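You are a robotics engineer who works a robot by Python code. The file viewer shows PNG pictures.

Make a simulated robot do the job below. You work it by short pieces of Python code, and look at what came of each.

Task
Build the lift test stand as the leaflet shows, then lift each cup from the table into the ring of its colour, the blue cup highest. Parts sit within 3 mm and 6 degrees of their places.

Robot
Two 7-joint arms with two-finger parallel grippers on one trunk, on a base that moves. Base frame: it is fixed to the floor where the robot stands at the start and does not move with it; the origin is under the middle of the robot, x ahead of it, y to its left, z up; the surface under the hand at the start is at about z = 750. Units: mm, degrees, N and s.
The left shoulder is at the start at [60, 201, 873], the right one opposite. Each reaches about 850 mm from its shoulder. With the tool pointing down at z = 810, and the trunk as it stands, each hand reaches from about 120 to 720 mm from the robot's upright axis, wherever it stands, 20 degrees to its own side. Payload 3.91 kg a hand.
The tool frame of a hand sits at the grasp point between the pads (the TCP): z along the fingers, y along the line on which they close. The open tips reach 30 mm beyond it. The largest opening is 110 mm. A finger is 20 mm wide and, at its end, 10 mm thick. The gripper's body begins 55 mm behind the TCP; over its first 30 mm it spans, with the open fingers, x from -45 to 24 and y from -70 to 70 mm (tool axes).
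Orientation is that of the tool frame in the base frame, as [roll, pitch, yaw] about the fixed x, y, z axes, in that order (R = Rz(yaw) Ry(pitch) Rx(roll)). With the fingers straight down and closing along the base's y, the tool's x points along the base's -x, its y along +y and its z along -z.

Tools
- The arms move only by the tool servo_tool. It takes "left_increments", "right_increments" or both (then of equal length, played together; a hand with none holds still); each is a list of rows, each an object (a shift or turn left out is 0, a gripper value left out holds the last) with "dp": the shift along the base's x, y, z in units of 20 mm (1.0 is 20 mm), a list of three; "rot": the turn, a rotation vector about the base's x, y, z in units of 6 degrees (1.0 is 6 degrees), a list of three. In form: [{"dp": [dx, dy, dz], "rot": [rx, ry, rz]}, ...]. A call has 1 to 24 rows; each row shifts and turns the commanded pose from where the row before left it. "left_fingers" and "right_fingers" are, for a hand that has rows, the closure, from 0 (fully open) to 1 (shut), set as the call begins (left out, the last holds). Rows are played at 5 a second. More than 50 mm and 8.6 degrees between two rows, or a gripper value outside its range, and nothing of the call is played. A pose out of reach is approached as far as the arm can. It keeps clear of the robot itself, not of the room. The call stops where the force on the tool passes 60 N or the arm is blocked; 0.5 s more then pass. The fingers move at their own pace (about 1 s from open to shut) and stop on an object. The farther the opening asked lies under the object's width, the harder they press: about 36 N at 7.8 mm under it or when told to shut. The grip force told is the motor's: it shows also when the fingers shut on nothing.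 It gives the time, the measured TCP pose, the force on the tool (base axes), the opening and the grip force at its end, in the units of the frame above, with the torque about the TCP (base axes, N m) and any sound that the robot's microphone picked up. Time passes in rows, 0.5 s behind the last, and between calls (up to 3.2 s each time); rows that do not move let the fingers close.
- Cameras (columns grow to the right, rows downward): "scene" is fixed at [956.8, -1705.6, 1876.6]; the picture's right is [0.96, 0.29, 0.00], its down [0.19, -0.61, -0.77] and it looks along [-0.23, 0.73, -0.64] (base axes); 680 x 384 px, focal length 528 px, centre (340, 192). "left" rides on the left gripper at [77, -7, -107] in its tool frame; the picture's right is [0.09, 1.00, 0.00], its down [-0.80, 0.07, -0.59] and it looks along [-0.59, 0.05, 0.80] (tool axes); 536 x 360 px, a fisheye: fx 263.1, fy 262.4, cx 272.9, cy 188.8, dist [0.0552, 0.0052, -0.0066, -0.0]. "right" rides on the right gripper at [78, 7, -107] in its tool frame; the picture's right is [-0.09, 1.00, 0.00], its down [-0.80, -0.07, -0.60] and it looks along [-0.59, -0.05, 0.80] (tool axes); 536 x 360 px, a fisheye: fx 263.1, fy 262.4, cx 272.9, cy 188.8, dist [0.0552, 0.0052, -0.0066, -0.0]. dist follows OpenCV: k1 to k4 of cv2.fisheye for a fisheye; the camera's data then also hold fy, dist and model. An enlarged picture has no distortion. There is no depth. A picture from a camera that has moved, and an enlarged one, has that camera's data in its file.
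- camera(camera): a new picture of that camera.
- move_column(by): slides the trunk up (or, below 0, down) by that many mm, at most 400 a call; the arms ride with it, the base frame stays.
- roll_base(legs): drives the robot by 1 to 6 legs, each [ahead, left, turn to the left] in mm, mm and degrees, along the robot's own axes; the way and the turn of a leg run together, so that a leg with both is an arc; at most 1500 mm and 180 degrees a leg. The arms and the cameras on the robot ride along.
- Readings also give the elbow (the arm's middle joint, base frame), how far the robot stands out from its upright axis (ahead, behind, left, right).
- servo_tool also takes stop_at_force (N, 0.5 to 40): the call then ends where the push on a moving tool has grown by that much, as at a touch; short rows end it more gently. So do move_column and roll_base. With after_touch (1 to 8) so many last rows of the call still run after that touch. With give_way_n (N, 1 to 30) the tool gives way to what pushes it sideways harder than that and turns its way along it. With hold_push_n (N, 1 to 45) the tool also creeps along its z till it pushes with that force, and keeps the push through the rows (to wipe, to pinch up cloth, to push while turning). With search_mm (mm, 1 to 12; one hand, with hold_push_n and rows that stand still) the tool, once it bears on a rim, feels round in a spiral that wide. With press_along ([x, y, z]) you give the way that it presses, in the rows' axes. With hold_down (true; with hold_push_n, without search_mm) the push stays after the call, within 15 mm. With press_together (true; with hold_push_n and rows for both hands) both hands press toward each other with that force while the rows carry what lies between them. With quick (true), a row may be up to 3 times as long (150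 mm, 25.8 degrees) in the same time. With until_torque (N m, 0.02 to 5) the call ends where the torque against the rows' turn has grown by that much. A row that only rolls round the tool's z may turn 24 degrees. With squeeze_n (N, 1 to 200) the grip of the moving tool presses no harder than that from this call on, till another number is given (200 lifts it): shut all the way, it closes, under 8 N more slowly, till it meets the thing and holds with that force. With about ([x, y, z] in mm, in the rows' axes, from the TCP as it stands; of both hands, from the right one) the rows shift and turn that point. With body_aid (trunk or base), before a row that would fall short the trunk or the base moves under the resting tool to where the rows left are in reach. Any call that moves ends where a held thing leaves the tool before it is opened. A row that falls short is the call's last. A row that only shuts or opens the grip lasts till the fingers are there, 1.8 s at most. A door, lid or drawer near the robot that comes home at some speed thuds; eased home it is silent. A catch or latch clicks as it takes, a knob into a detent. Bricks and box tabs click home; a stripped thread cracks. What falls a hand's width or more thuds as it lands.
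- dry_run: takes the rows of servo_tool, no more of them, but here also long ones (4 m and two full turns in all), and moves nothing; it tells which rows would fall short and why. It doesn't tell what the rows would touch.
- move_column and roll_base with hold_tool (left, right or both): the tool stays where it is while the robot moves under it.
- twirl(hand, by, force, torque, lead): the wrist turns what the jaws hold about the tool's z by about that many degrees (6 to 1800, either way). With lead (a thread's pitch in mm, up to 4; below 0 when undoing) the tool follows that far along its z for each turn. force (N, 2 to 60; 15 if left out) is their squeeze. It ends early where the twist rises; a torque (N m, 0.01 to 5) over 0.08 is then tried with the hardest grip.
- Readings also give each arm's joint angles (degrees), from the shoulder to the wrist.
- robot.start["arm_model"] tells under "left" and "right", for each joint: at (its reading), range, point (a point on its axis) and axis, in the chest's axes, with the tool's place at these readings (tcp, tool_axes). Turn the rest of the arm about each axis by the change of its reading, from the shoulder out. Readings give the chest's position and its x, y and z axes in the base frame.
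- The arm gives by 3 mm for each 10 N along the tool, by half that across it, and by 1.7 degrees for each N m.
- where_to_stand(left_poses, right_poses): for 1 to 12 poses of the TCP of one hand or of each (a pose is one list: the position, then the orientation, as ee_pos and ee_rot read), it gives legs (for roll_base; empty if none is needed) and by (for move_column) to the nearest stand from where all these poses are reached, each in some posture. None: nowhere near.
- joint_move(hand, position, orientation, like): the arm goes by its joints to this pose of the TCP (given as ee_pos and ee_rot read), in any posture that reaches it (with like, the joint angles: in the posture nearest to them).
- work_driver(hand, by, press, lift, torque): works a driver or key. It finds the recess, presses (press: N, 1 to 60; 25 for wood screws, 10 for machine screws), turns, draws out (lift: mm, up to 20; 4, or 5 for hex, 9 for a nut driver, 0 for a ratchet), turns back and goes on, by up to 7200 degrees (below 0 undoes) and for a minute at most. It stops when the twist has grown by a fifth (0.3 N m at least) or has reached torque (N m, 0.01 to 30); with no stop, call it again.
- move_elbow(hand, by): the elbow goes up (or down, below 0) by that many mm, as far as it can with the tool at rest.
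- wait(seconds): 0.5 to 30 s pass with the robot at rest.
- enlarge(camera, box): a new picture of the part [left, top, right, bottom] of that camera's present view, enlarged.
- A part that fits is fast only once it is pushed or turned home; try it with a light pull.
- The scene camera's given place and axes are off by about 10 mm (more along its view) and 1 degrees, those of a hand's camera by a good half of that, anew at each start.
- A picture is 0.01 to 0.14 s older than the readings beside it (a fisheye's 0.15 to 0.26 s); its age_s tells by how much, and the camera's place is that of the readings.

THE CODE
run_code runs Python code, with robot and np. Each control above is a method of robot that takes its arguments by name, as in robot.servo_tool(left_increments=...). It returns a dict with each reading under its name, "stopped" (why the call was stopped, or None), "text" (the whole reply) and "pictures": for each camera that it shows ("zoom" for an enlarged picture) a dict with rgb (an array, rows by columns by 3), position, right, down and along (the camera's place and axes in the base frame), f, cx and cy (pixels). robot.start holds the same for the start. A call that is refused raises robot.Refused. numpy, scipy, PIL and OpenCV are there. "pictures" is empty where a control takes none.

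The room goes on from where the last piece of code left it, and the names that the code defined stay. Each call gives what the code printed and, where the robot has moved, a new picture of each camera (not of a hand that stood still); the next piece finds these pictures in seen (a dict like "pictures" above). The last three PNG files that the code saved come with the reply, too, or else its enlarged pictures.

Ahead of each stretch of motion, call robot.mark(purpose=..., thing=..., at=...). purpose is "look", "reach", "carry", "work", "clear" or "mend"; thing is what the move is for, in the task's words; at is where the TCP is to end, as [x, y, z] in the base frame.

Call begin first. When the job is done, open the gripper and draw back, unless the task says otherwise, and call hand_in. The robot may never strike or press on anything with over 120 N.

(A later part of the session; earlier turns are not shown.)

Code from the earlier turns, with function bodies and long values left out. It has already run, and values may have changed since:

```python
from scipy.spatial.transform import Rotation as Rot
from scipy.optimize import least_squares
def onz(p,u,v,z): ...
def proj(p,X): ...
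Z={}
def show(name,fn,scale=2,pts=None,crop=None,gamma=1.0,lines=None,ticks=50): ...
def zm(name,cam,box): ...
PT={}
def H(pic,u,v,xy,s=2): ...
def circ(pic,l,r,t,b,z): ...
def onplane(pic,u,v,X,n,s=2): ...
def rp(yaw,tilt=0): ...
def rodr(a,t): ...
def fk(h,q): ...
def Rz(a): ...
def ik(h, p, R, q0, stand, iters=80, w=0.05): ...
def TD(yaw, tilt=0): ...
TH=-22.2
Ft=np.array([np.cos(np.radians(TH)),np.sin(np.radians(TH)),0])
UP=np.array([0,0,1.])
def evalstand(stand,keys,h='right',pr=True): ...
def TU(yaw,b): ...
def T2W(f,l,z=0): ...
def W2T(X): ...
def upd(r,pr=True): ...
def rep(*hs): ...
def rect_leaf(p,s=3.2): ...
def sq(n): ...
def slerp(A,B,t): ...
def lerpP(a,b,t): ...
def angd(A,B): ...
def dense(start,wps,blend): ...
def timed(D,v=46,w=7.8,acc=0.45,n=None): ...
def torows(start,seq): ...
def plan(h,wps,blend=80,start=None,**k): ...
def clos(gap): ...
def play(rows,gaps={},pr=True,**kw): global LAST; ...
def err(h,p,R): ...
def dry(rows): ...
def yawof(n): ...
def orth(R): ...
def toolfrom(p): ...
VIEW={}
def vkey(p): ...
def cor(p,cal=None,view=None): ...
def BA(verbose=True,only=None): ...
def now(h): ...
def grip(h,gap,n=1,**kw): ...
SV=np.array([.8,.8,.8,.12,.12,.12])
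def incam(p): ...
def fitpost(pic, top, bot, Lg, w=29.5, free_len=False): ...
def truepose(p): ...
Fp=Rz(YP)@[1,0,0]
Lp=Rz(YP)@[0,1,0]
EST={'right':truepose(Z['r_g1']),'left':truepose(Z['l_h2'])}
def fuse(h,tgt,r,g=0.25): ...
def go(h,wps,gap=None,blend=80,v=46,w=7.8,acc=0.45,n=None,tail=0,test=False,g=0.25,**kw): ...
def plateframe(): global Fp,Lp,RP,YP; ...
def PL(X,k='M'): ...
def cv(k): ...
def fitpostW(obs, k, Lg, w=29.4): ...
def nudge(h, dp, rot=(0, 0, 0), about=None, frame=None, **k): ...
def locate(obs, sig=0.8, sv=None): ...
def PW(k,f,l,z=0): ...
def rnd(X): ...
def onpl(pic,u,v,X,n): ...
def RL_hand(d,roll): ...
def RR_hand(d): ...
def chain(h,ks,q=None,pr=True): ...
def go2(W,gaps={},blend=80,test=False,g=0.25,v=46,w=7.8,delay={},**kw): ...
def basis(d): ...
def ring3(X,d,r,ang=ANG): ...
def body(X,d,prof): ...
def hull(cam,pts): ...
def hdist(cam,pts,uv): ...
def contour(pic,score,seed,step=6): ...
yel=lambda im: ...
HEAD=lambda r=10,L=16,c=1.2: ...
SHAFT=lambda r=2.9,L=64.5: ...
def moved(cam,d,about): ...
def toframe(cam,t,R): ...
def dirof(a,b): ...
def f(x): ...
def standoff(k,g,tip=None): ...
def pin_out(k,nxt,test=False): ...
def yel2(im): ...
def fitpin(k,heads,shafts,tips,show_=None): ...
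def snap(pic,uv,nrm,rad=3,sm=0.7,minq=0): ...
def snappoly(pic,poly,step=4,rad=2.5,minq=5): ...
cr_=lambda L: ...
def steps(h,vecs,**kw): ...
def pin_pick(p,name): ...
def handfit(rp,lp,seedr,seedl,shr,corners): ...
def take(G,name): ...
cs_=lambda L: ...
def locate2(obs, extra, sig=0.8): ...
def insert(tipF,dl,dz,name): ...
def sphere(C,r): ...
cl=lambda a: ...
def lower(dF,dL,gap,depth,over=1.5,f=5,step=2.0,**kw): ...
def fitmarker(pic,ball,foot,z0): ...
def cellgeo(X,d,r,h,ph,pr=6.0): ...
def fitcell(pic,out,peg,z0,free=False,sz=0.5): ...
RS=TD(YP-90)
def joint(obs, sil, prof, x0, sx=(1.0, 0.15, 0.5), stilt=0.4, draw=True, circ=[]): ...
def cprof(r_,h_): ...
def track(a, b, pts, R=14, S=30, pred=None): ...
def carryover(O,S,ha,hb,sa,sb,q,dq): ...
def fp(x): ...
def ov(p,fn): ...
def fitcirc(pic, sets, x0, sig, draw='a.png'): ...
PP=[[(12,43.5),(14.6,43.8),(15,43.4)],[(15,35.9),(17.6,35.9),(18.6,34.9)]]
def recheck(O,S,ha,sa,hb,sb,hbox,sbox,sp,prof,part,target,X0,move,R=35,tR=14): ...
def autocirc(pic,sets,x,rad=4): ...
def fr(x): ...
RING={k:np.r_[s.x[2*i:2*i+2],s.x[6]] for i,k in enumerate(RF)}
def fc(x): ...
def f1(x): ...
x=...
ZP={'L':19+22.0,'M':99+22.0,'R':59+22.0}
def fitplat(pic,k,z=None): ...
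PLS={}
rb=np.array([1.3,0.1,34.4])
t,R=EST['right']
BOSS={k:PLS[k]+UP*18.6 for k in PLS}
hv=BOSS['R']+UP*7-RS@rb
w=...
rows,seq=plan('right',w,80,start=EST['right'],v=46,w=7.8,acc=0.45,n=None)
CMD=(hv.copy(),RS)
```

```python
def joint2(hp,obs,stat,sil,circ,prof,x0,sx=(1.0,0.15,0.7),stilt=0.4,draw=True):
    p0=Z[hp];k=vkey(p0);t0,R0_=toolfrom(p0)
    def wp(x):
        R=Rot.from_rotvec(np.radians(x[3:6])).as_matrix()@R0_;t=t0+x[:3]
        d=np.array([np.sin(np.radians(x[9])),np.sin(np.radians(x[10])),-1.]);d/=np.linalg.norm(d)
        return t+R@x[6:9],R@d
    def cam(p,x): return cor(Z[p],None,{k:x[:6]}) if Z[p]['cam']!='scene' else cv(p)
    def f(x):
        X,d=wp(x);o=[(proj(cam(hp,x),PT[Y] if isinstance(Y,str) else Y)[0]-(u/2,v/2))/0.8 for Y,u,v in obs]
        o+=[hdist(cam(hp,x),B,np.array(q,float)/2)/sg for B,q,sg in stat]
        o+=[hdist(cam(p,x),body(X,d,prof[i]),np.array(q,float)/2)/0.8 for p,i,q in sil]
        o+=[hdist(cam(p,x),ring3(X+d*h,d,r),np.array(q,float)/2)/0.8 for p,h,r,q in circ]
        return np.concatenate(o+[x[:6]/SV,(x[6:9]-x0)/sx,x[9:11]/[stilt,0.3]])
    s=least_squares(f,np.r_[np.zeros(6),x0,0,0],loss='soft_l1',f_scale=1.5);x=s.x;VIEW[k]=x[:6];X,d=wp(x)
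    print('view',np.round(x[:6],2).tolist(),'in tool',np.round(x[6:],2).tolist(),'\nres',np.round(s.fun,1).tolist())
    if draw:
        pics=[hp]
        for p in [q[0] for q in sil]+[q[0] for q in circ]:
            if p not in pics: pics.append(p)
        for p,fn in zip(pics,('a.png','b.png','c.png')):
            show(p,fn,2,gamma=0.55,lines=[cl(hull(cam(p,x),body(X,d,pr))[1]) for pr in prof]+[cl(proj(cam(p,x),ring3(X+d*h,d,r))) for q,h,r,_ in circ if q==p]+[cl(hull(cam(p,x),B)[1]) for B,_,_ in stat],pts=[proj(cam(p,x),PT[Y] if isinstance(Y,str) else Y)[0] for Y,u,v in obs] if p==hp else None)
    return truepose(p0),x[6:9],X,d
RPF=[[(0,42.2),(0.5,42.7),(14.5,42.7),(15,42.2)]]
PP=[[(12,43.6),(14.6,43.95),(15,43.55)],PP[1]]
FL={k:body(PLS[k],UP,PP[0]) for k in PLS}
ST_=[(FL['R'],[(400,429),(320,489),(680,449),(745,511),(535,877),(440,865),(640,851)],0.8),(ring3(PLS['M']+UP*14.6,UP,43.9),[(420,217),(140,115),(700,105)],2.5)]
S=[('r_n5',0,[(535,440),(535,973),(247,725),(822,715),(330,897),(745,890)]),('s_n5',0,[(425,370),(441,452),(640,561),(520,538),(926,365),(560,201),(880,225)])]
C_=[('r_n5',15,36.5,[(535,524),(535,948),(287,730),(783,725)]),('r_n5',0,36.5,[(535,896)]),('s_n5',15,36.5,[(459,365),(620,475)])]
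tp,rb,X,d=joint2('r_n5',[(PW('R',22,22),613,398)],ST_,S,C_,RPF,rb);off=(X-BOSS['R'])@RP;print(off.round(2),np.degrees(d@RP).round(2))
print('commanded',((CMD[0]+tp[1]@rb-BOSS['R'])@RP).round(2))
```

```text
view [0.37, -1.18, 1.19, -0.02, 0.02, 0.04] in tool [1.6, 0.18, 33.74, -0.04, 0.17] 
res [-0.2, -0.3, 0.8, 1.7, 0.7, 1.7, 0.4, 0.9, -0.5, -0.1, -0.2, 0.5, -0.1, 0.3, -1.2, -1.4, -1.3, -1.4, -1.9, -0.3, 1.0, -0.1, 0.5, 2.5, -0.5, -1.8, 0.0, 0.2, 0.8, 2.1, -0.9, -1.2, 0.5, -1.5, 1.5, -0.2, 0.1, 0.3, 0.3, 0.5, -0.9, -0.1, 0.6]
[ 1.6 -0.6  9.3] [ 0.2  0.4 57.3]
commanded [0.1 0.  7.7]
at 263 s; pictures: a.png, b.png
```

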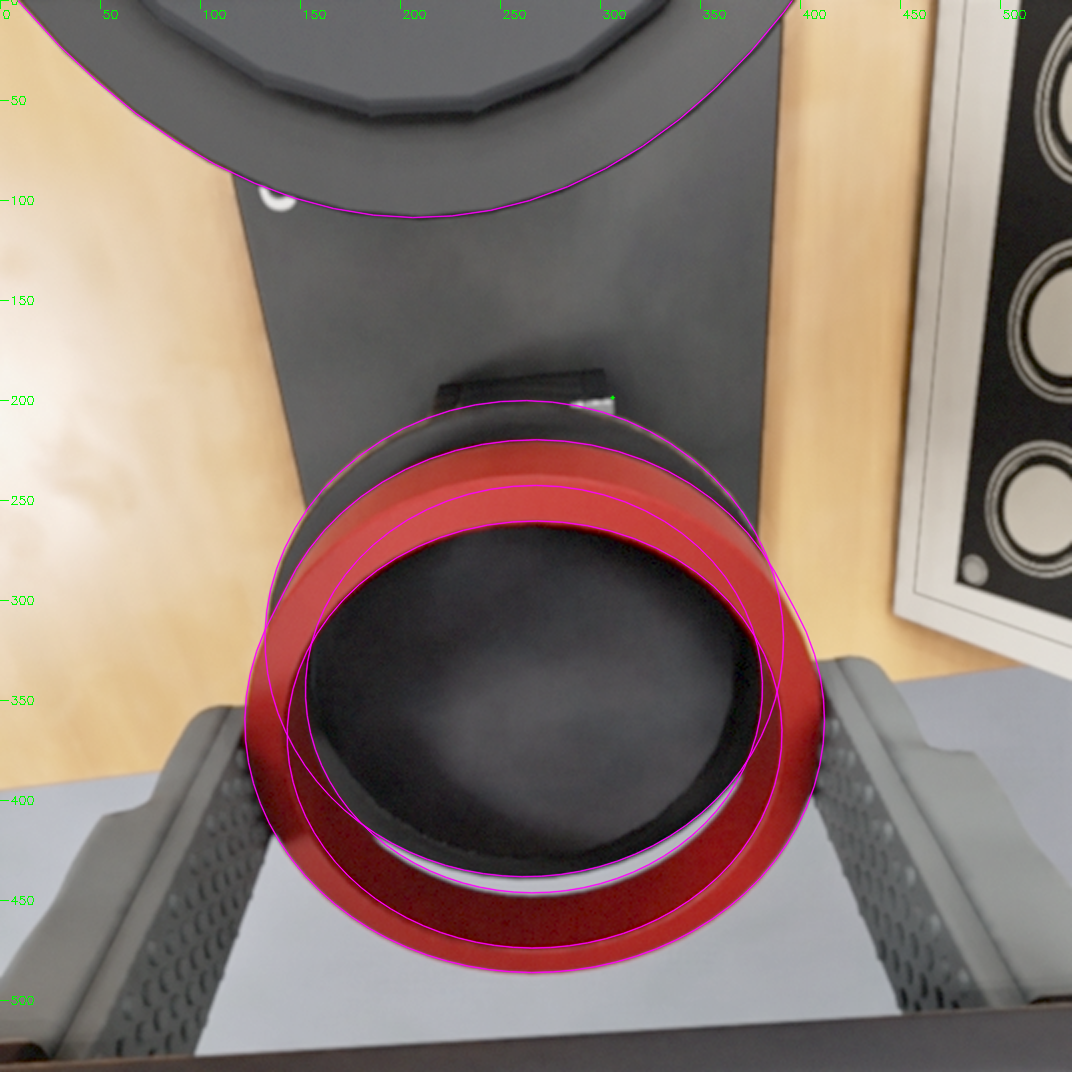

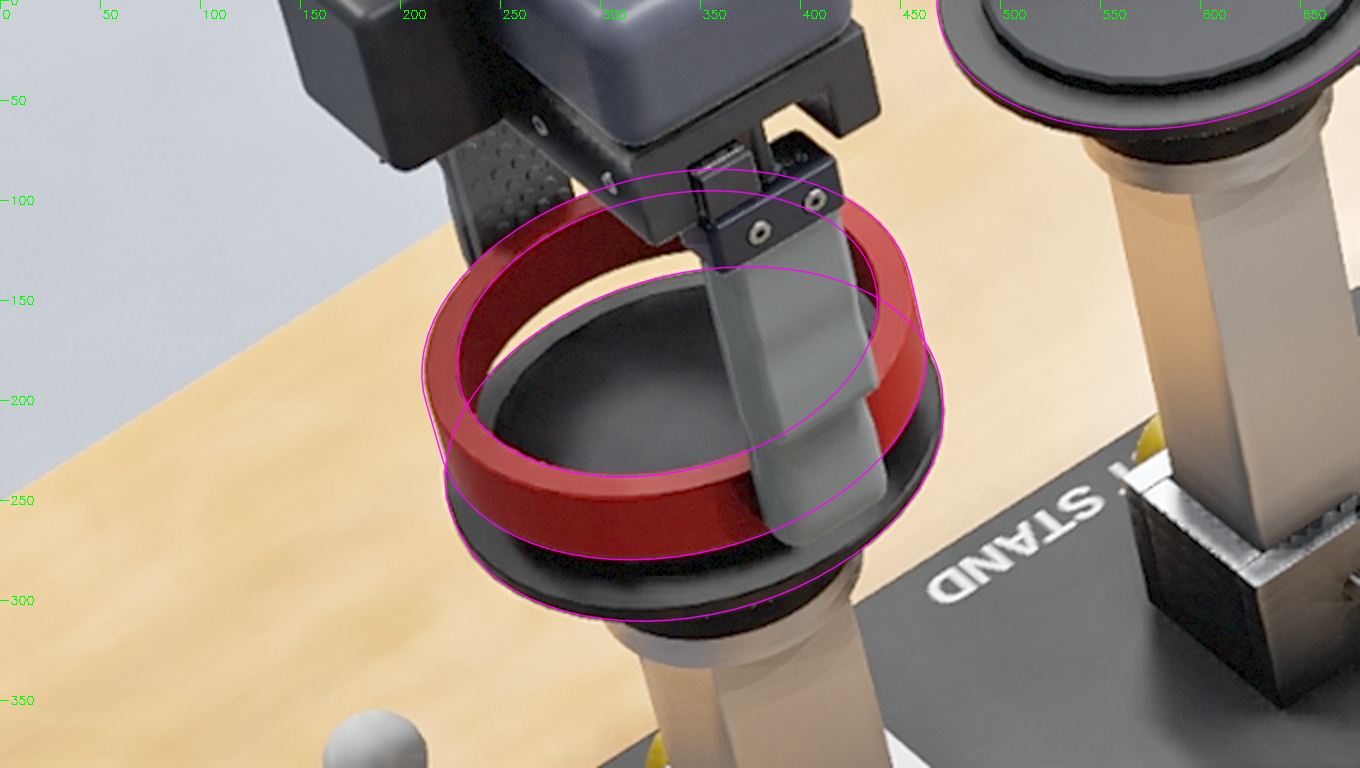

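```python
RPF=[[(0,42.0),(0.5,42.5),(14.5,42.5),(15,42.0)]]
EST['right']=tp
mv=-Fp*0.3-UP*6.3
r=steps('right',[mv/3]*3,stop_at_force=5);CMD=(CMD[0]+mv,RS)
zm('r_n6','right',[160,10,390,240]);show('r_n6','a.png',2,gamma=0.55)
zm('s_n6','scene',[140,208,200,262]);show('s_n6','b.png',2,gamma=0.6)
print(track('s_n5','s_n6',[(785,215)],R=35,S=40))
```

```text
t 264.7 stopped None
   ["right joints allow a turn about the tool's z of: [190.0, -180.0]"]
right pos [267.8, -928.2, 932.1] rot [-179.9, 0.6, 64.6] F [-1.5, -0.3, 0.2] M [0.03, 0.0, 0.0] gap 83.7 grip 36.5 q [53.0, 42.8, -52.9, 67.4, 37.1, 64.1, -8.0]
base [408.3, -188.3, -21.6] chest [408.6, -192.2, 1099.7]
  moved [-1.7  1.6 -7.1] of [-0.3  0.  -6.3]
[[790.  237.2   1. ]]
at 265 s; pictures: scene, right, a.png, b.png
```

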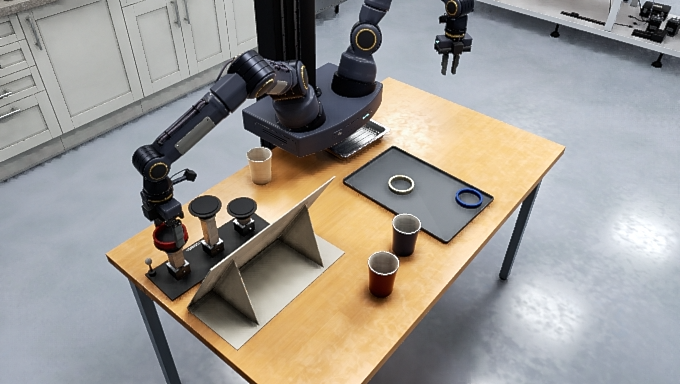

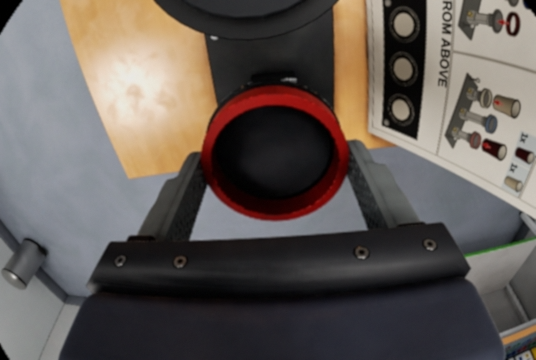

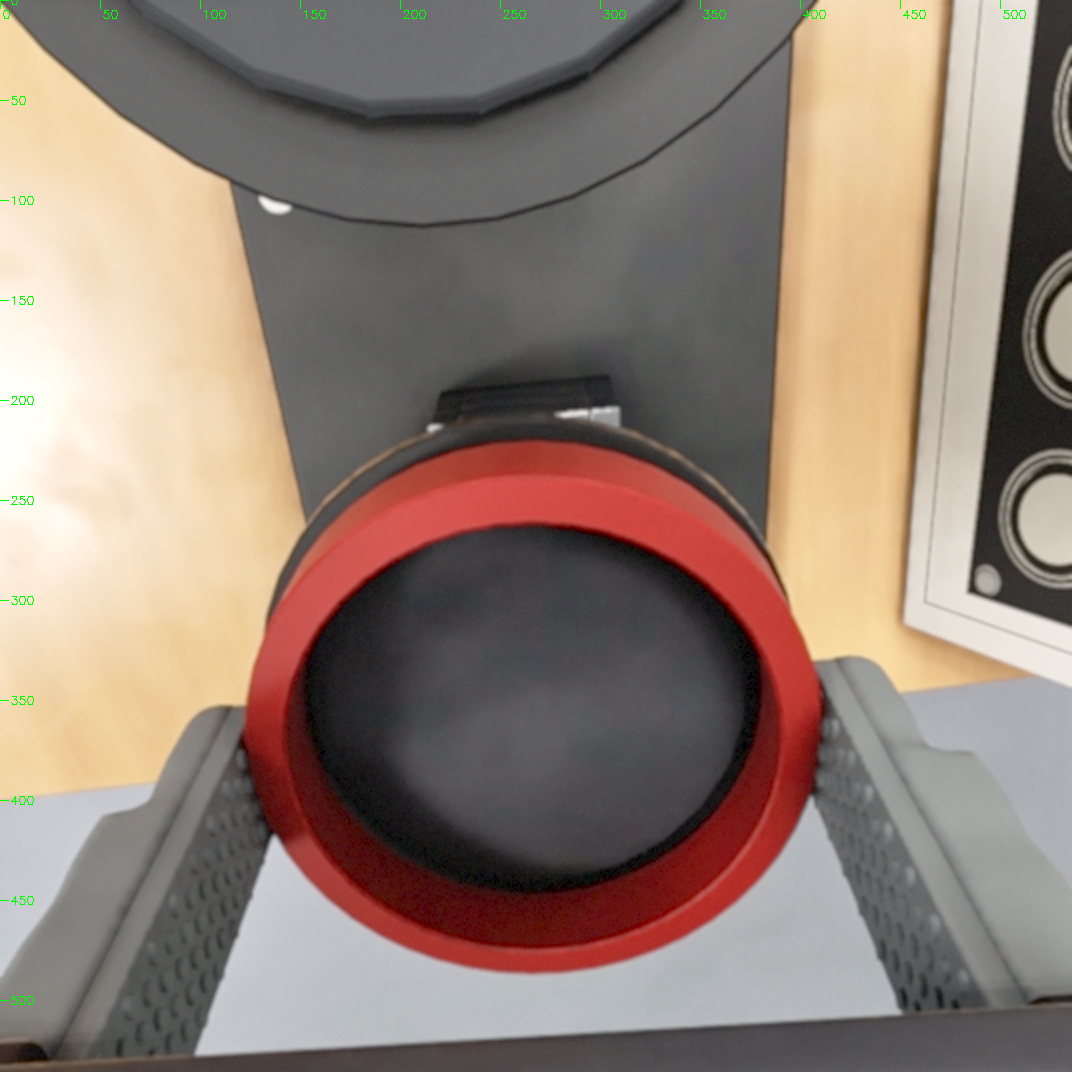

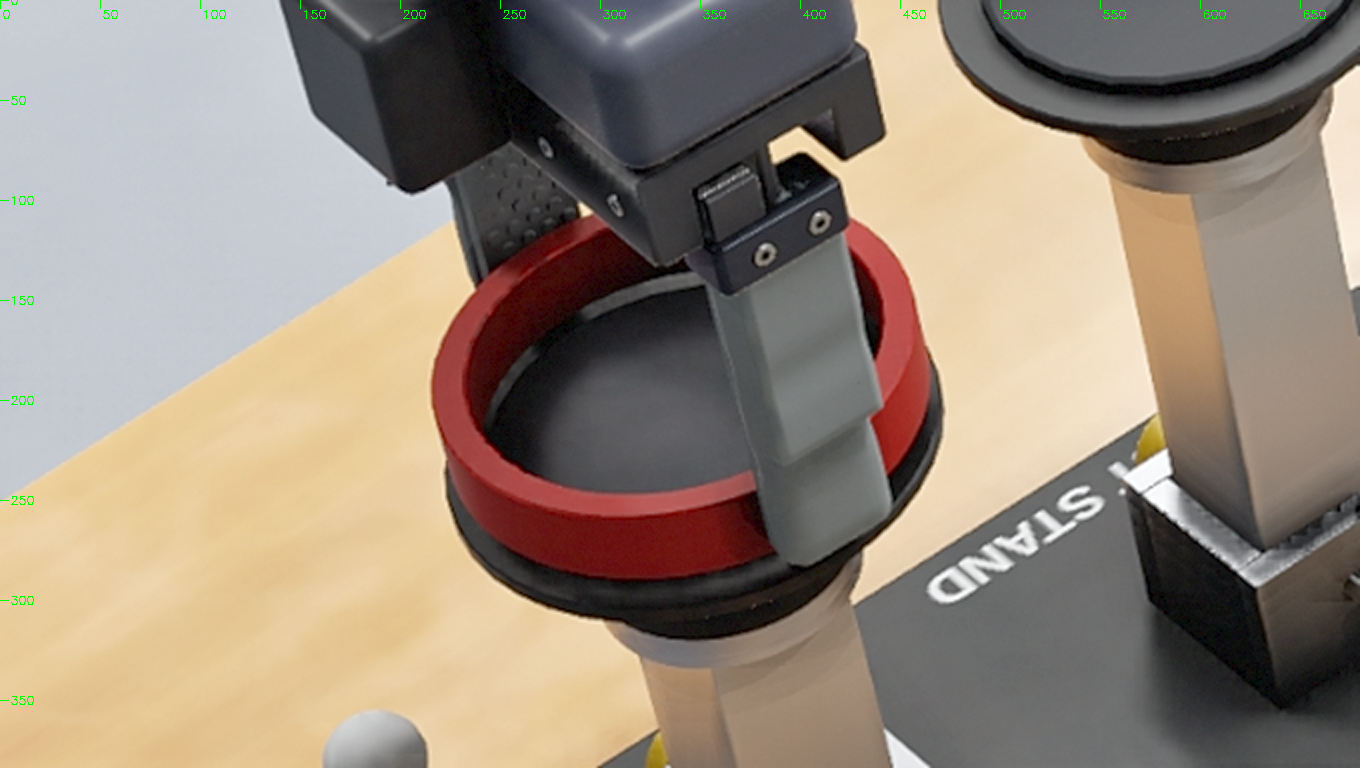

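```python
ST_=[(FL['R'],[(400,442),(320,503),(680,451),(745,507),(535,412)],0.8),(ring3(PLS['M']+UP*14.6,UP,43.9),[(422,226),(120,115),(715,110)],2.5)]
S=[('r_n6',0,S[0][2]),('s_n6',0,[(431,390),(447,472),(645,580),(526,557),(931,385),(566,221),(886,245)])]
C_=[('r_n6',15,36.5,[(535,524),(535,948),(287,730),(783,725)]),('s_n6',15,36.5,[(465,385),(626,494)])]
tp,rb,X,d=joint2('r_n6',[(PW('R',22,22),620,406),(PW('R',-22,22),427,426)],ST_,S,C_,RPF,rb,sx=(.4,.1,.4),draw=False);off=(X-BOSS['R'])@RP;print(off.round(2),np.degrees(d@RP).round(2))
print('commanded',((CMD[0]+tp[1]@rb-BOSS['R'])@RP).round(2))
EST['right']=tp
if np.hypot(*off[:2])<1.0:
    n=int(np.ceil((off[2]+3.6+1.6)/1.6))
    r=steps('right',[-UP*(off[2]+3.6+1.6)/n]*n,stop_at_force=5)
    zm('r_n7','right',[160,10,390,240]);show('r_n7','a.png',2,gamma=0.55)
    zm('s_n7','scene',[140,208,200,262]);show('s_n7','b.png',2,gamma=0.6)
```

```text
view [-0.92, -0.78, 1.93, 0.07, 0.01, -0.01] in tool [1.81, 0.21, 33.51, -0.21, 0.2] 
res [-1.1, -0.7, 0.8, -1.6, 1.0, 1.5, 2.1, 2.1, 0.0, 0.2, 0.5, 0.4, 0.3, 1.1, -0.6, -1.0, -0.7, -0.8, -1.1, 0.7, 1.4, 0.3, 1.6, 2.4, 0.4, -2.1, 0.2, -0.0, 0.4, -1.0, -1.6, -1.1, -1.0, 2.4, 0.6, 0.1, -0.1, 0.5, 0.3, -0.6, -0.5, 0.7]
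[ 0.7 -0.1  3.5] [ 0.2  0.2 57.3]
commanded [-0.2  0.3  1.6]
t 266.5 stopped stopped in row 6 (right hand): the force on the tool changed by as much as was asked; the commanded pose now lies on the row's line, as far along as the tool got
   ["right joints allow a turn about the tool's z of: [190.0, -180.0]", "stopped in row 6 (right hand): the force on the tool changed by as much as was asked; the commanded pose now lies on the row's line, as far along as the tool got"]
right pos [267.9, -929.1, 927.2] rot [-179.9, 0.5, 64.8] F [0.8, 0.9, 2.3] M [-0.01, -0.04, 0.0] gap 83.7 grip 36.3 q [53.4, 43.3, -52.5, 67.2, 37.3, 63.8, -8.1]
base [408.3, -188.3, -21.6] chest [408.6, -192.1, 1099.6]
  moved [-0.2  0.6 -5.9] of [ 0.   0.  -8.7]
at 266 s; pictures: scene, right, a.png, b.png
```

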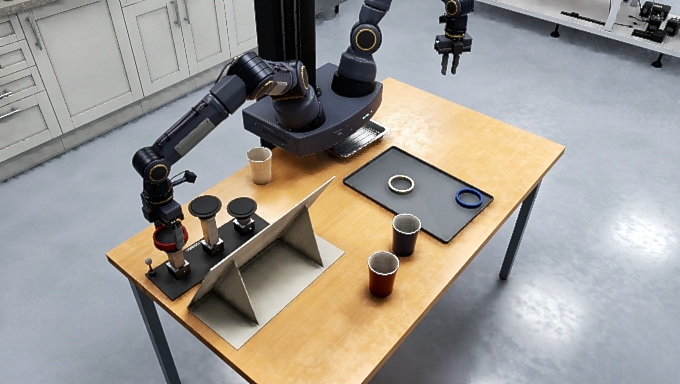

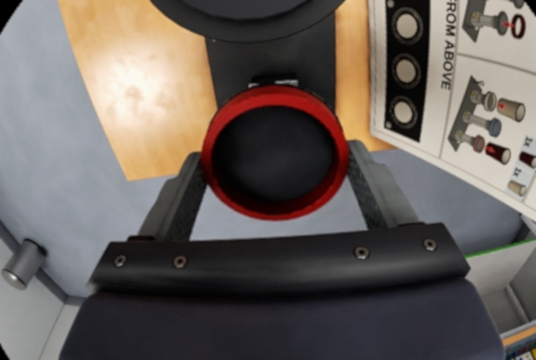

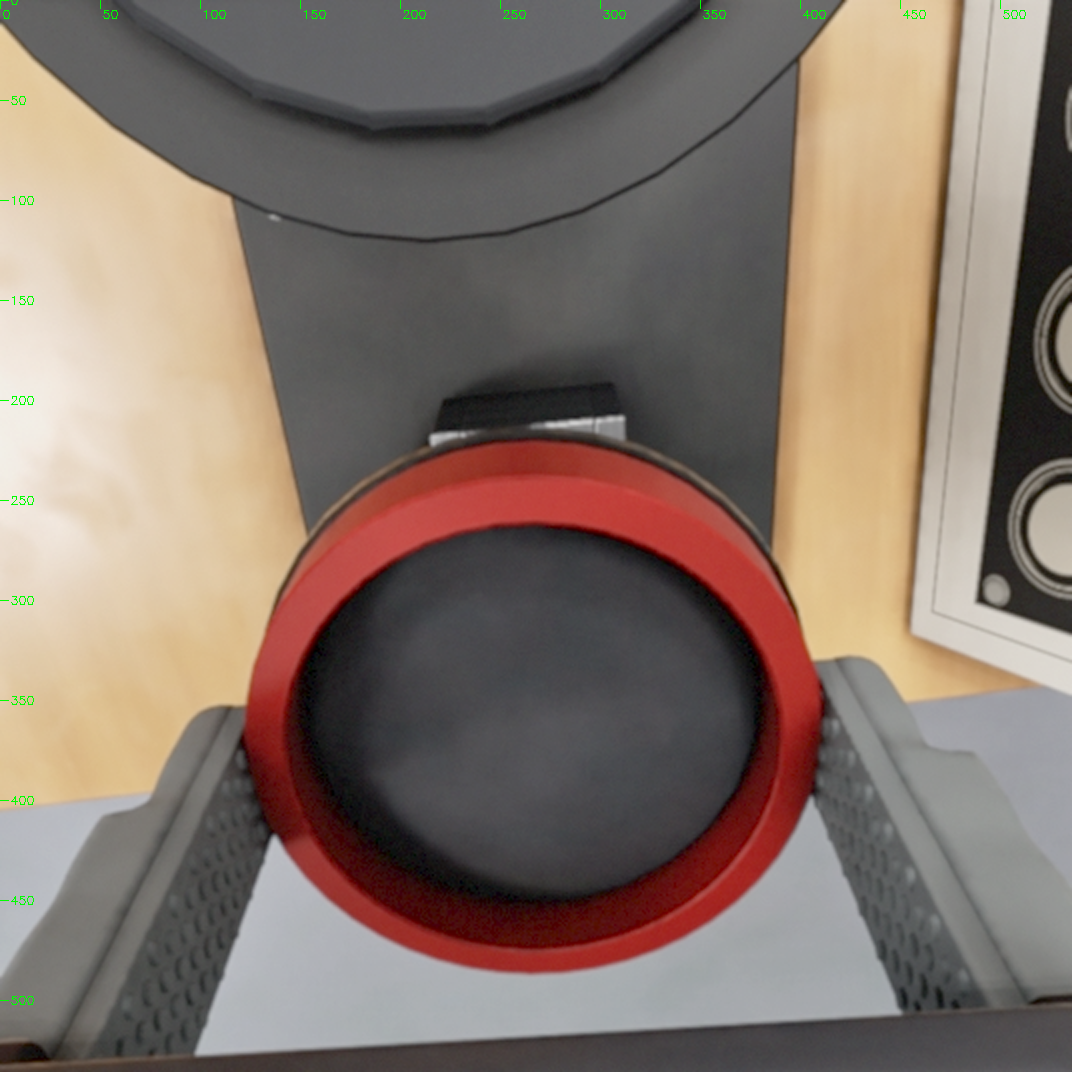

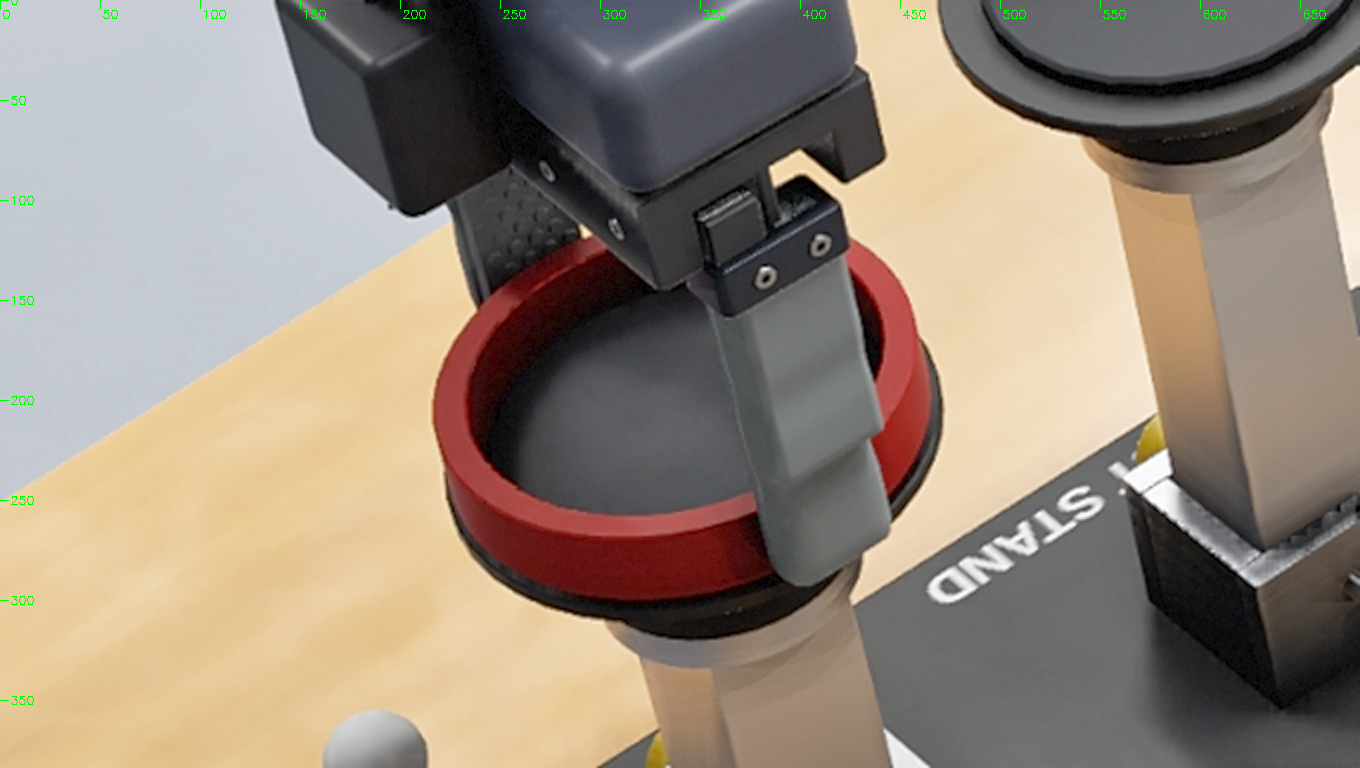

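```python
q=track('s_n6','s_n7',[(790,237)],R=35,S=40);dq=q[0,:2]-(790,237);print(q)
ST_=[(FL['R'],[(400,454),(320,517),(680,461),(745,514)],1.2),(ring3(PLS['M']+UP*14.6,UP,43.9),[(427,241),(110,125),(735,121)],2.5)]
S=[('r_n7',0,S[0][2]),('s_n7',0,np.array(S[1][2])+dq)]
C_=[('r_n7',15,36.5,C_[0][3]),('s_n7',15,36.5,np.array(C_[1][3])+dq)]
tp,rb,X,d=joint2('r_n7',[(PW('R',22,22),624,415),(PW('R',-22,22),430,434)],ST_,S,C_,RPF,rb,sx=(.2,.1,.2),draw=True);off=(X-BOSS['R'])@RP;print(off.round(2),np.degrees(d@RP).round(2))
zm('s_n8','scene',[154,228,184,252]);show('s_n8','c.png',2,gamma=0.45)
```

```text
[[790.5 259.7   1. ]]
view [0.39, -0.23, 0.62, 0.04, -0.08, -0.03] in tool [1.53, 0.17, 33.57, -0.3, 0.14] 
res [0.4, -1.5, 0.3, -1.7, 1.4, 1.0, 0.0, -0.7, 1.8, 1.6, 1.6, 1.7, 0.6, -0.5, -0.5, -1.0, -1.1, 1.0, 2.7, 1.3, 0.9, 0.7, 3.3, -0.3, -0.6, -0.4, 0.1, 0.9, 1.0, -1.9, 0.5, -0.3, 0.8, 0.3, -0.7, -0.2, -1.4, -0.4, 0.3, -0.8, 0.5]
[-0.3 -0.3 -3. ] [ 0.1  0.  57.3]
at 266 s; pictures: a.png, b.png, c.png
```

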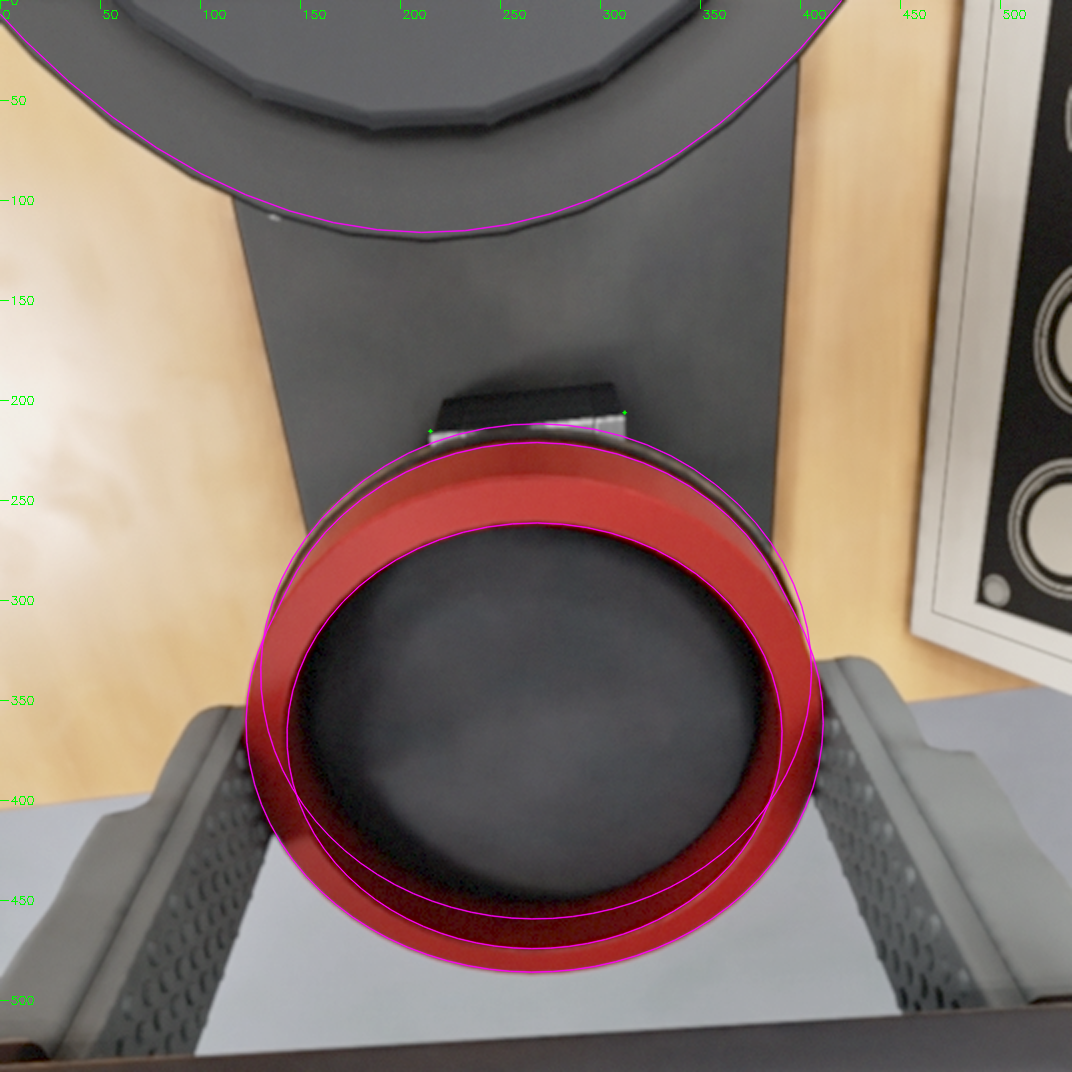

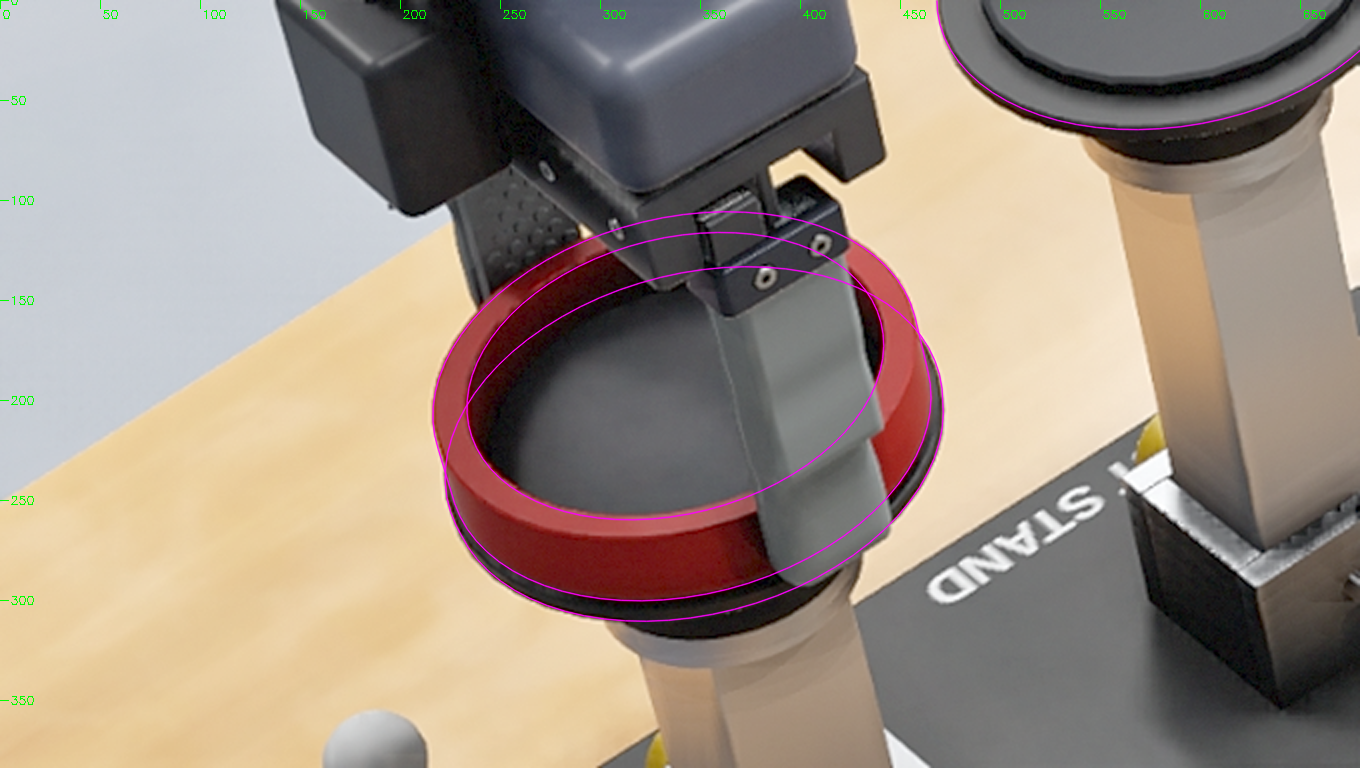

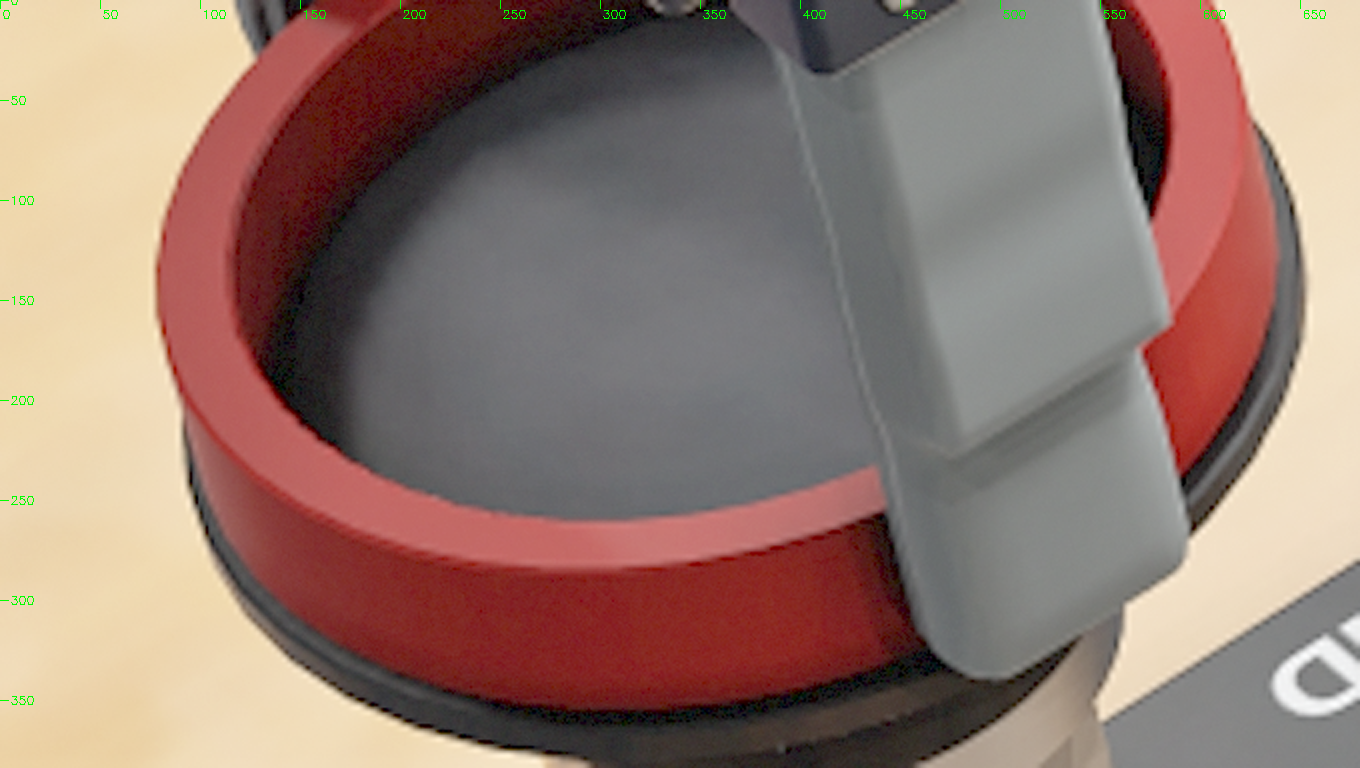

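```python
EST['right']=(tp[0]+Fp*0.1+Lp*0.4-UP*0.5,tp[1])
zm('s_rb2','scene',[448,178,500,222]);c=cv('s_rb2')
show('s_rb2','a.png',2,gamma=0.6,lines=[cl(proj(c,ring3(RING['blue'],UP,42.4))),cl(proj(c,ring3(RING['blue'],UP,36.3)))])
c=cv('r_rB');print('far rim (hand)',[W2T(onz(c,u/2,v/2,763.3)).round(1)[:2] for u,v in((1060,275),(800,665),(520,1060))])
c=cv('r_pC');print('side rim (hand)',[W2T(onz(c,u/2,v/2,763.3)).round(1)[:2] for u,v in((340,3),(700,118),(1060,215))])
c=cv('s_pB');print('scene',[W2T(onz(c,u/2,v/2,763.5)).round(1)[:2] for u,v in((1283,437),(1200,537),(1000,712),(1265,413),(1000,284),(700,128))])
```

```text
far rim (hand) [array([1121.4,   49.4]), array([1119.9,   12. ]), array([1114.4,  -50.6])]
side rim (hand) [array([912.5, 101.5]), array([952.3,  98.2]), array([994.6,  96.2])]
scene [array([1115.7,   90.9]), array([1117.3,   48.9]), array([1111.1,  -29.1]), array([1108.9,   95.6]), array([1042.7,   97.1]), array([962.8, 102. ])]
at 266 s; pictures: a.png
```

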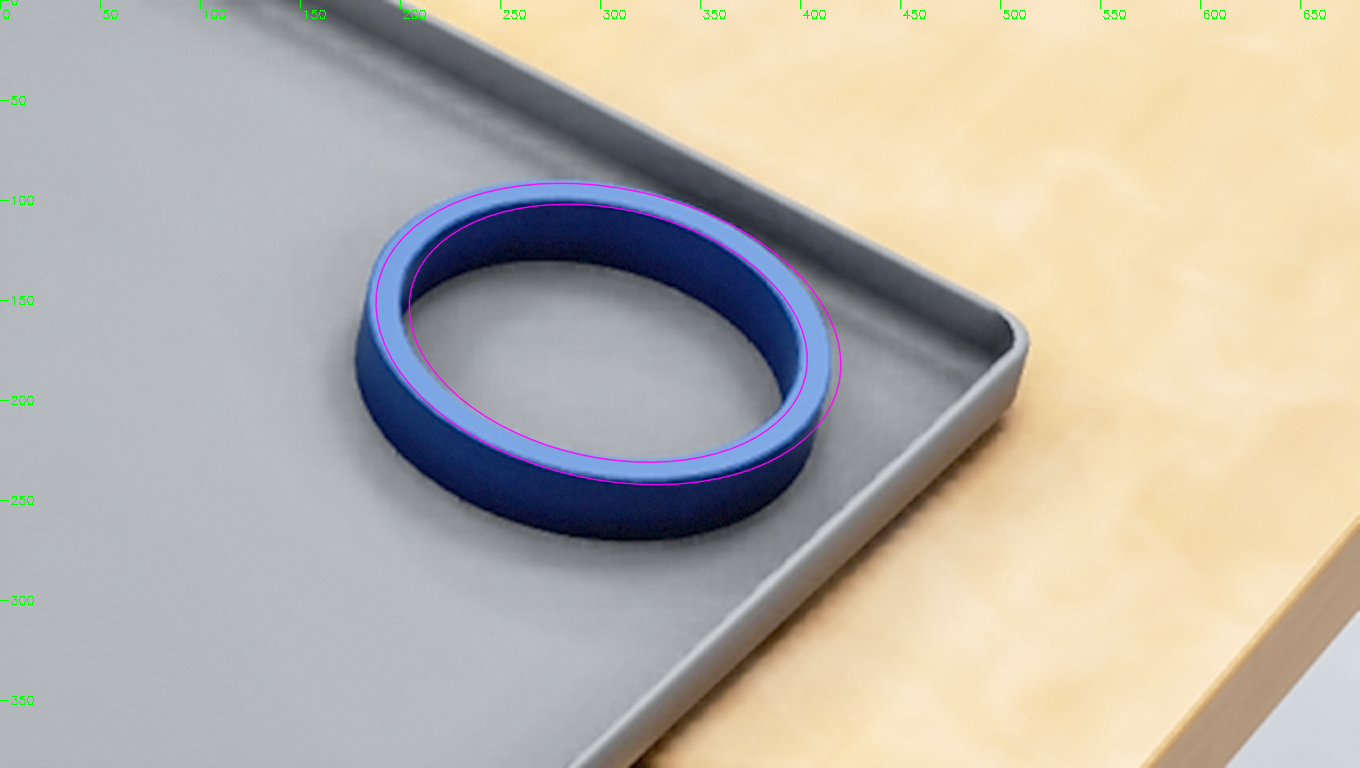

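```python
RING['blue']=T2W(1057,37.3,768.7)
t,R=EST['right'];RB=TD(TH-51)
gR=np.array([*RING['blue'][:2],788.5])-RB[:,1]*0.7
w=[(t+UP*70,R,40),(T2W(625,-590,1000),TD(TH-88),110),(T2W(750,-300,965),TD(TH-72),120),(gR+UP*110,RB,70),(gR,RB)]
rows,seq=plan('right',w,80,start=EST['right'],v=46,w=7.8,acc=0.4,n=None)
print(len(rows),[W2T(s_[0]).round().tolist() for s_ in seq])
go('right',w,test=True,acc=0.4)
```

```text
27 [[598.0, -759.0, 935.0], [599.0, -759.0, 961.0], [602.0, -738.0, 994.0], [609.0, -694.0, 998.0], [616.0, -650.0, 998.0], [626.0, -607.0, 997.0], [639.0, -564.0, 995.0], [655.0, -523.0, 992.0], [672.0, -482.0, 987.0], [689.0, -441.0, 982.0], [707.0, -400.0, 977.0], [726.0, -361.0, 972.0], [748.0, -322.0, 966.0], [772.0, -285.0, 961.0], [798.0, -249.0, 955.0], [827.0, -216.0, 948.0], [856.0, -183.0, 942.0], [886.0, -150.0, 935.0], [916.0, -118.0, 929.0], [945.0, -85.0, 923.0], [975.0, -53.0, 916.0], [1005.0, -20.0, 910.0], [1033.0, 12.0, 897.0], [1053.0, 33.0, 864.0], [1056.0, 37.0, 823.0], [1056.0, 37.0, 797.0], [1056.0, 37.0, 788.0]]
27 rows: every row is in reach
at 266 s; pictures: scene
```

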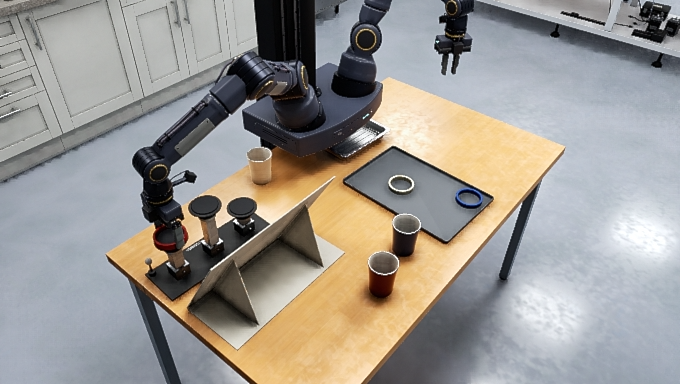

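```python
w=[(t+UP*70,R,40),(T2W(625,-590,1000),TD(TH-88),110),(T2W(750,-300,965),TD(TH-72),120),(gR+UP*100,RB,70),(gR+UP*18,RB)]
rows,seq=plan('right',w,80,start=EST['right'],v=46,w=7.8,acc=0.5,n=24);print(max(np.linalg.norm(x['dp'])*20 for x in rows))
robot.mark(purpose='clear',thing='red ring',at=(t+UP*70).round(1).tolist())
grip('right',98)
robot.mark(purpose='reach',thing='blue ring',at=gR.round(1).tolist())
r=go('right',w,g=0,acc=0.5,n=24)
zm('r_q1','right',[130,30,420,260]);show('r_q1','a.png',2,gamma=0.6)
zm('s_q0','scene',[148,212,198,258]);show('s_q0','b.png',2,gamma=0.5)
```

```text
48.12685582915219
t 267.2 stopped None
   ["right joints allow a turn about the tool's z of: [190.0, -180.0]"]
right pos [266.3, -929.3, 926.2] rot [-179.9, 0.4, 64.6] F [0.1, -0.8, -0.9] M [0.01, 0.0, 0.03] gap 97.9 grip 0.0 q [53.5, 43.4, -52.4, 67.1, 37.3, 63.9, -8.1]
base [408.2, -188.3, -21.6] chest [408.6, -192.2, 1099.7]
t 273.2 stopped None
   ["right joints allow a turn about the tool's z of: [110.0, -260.0]"]
right pos [991.6, -365.9, 806.9] rot [-179.6, 0.1, 106.7] F [-0.4, -0.9, -0.1] M [0.0, -0.03, 0.01] gap 97.9 grip 0.1 q [-28.6, 87.7, -22.5, 41.4, 4.9, 60.5, 74.7]
base [408.2, -188.3, -21.6] chest [410.7, -189.3, 1101.0]
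  err [-0.5 -0.9  0.4] [-0.21, 0.35, -0.1]
at 273 s; pictures: scene, right, a.png, b.png
```

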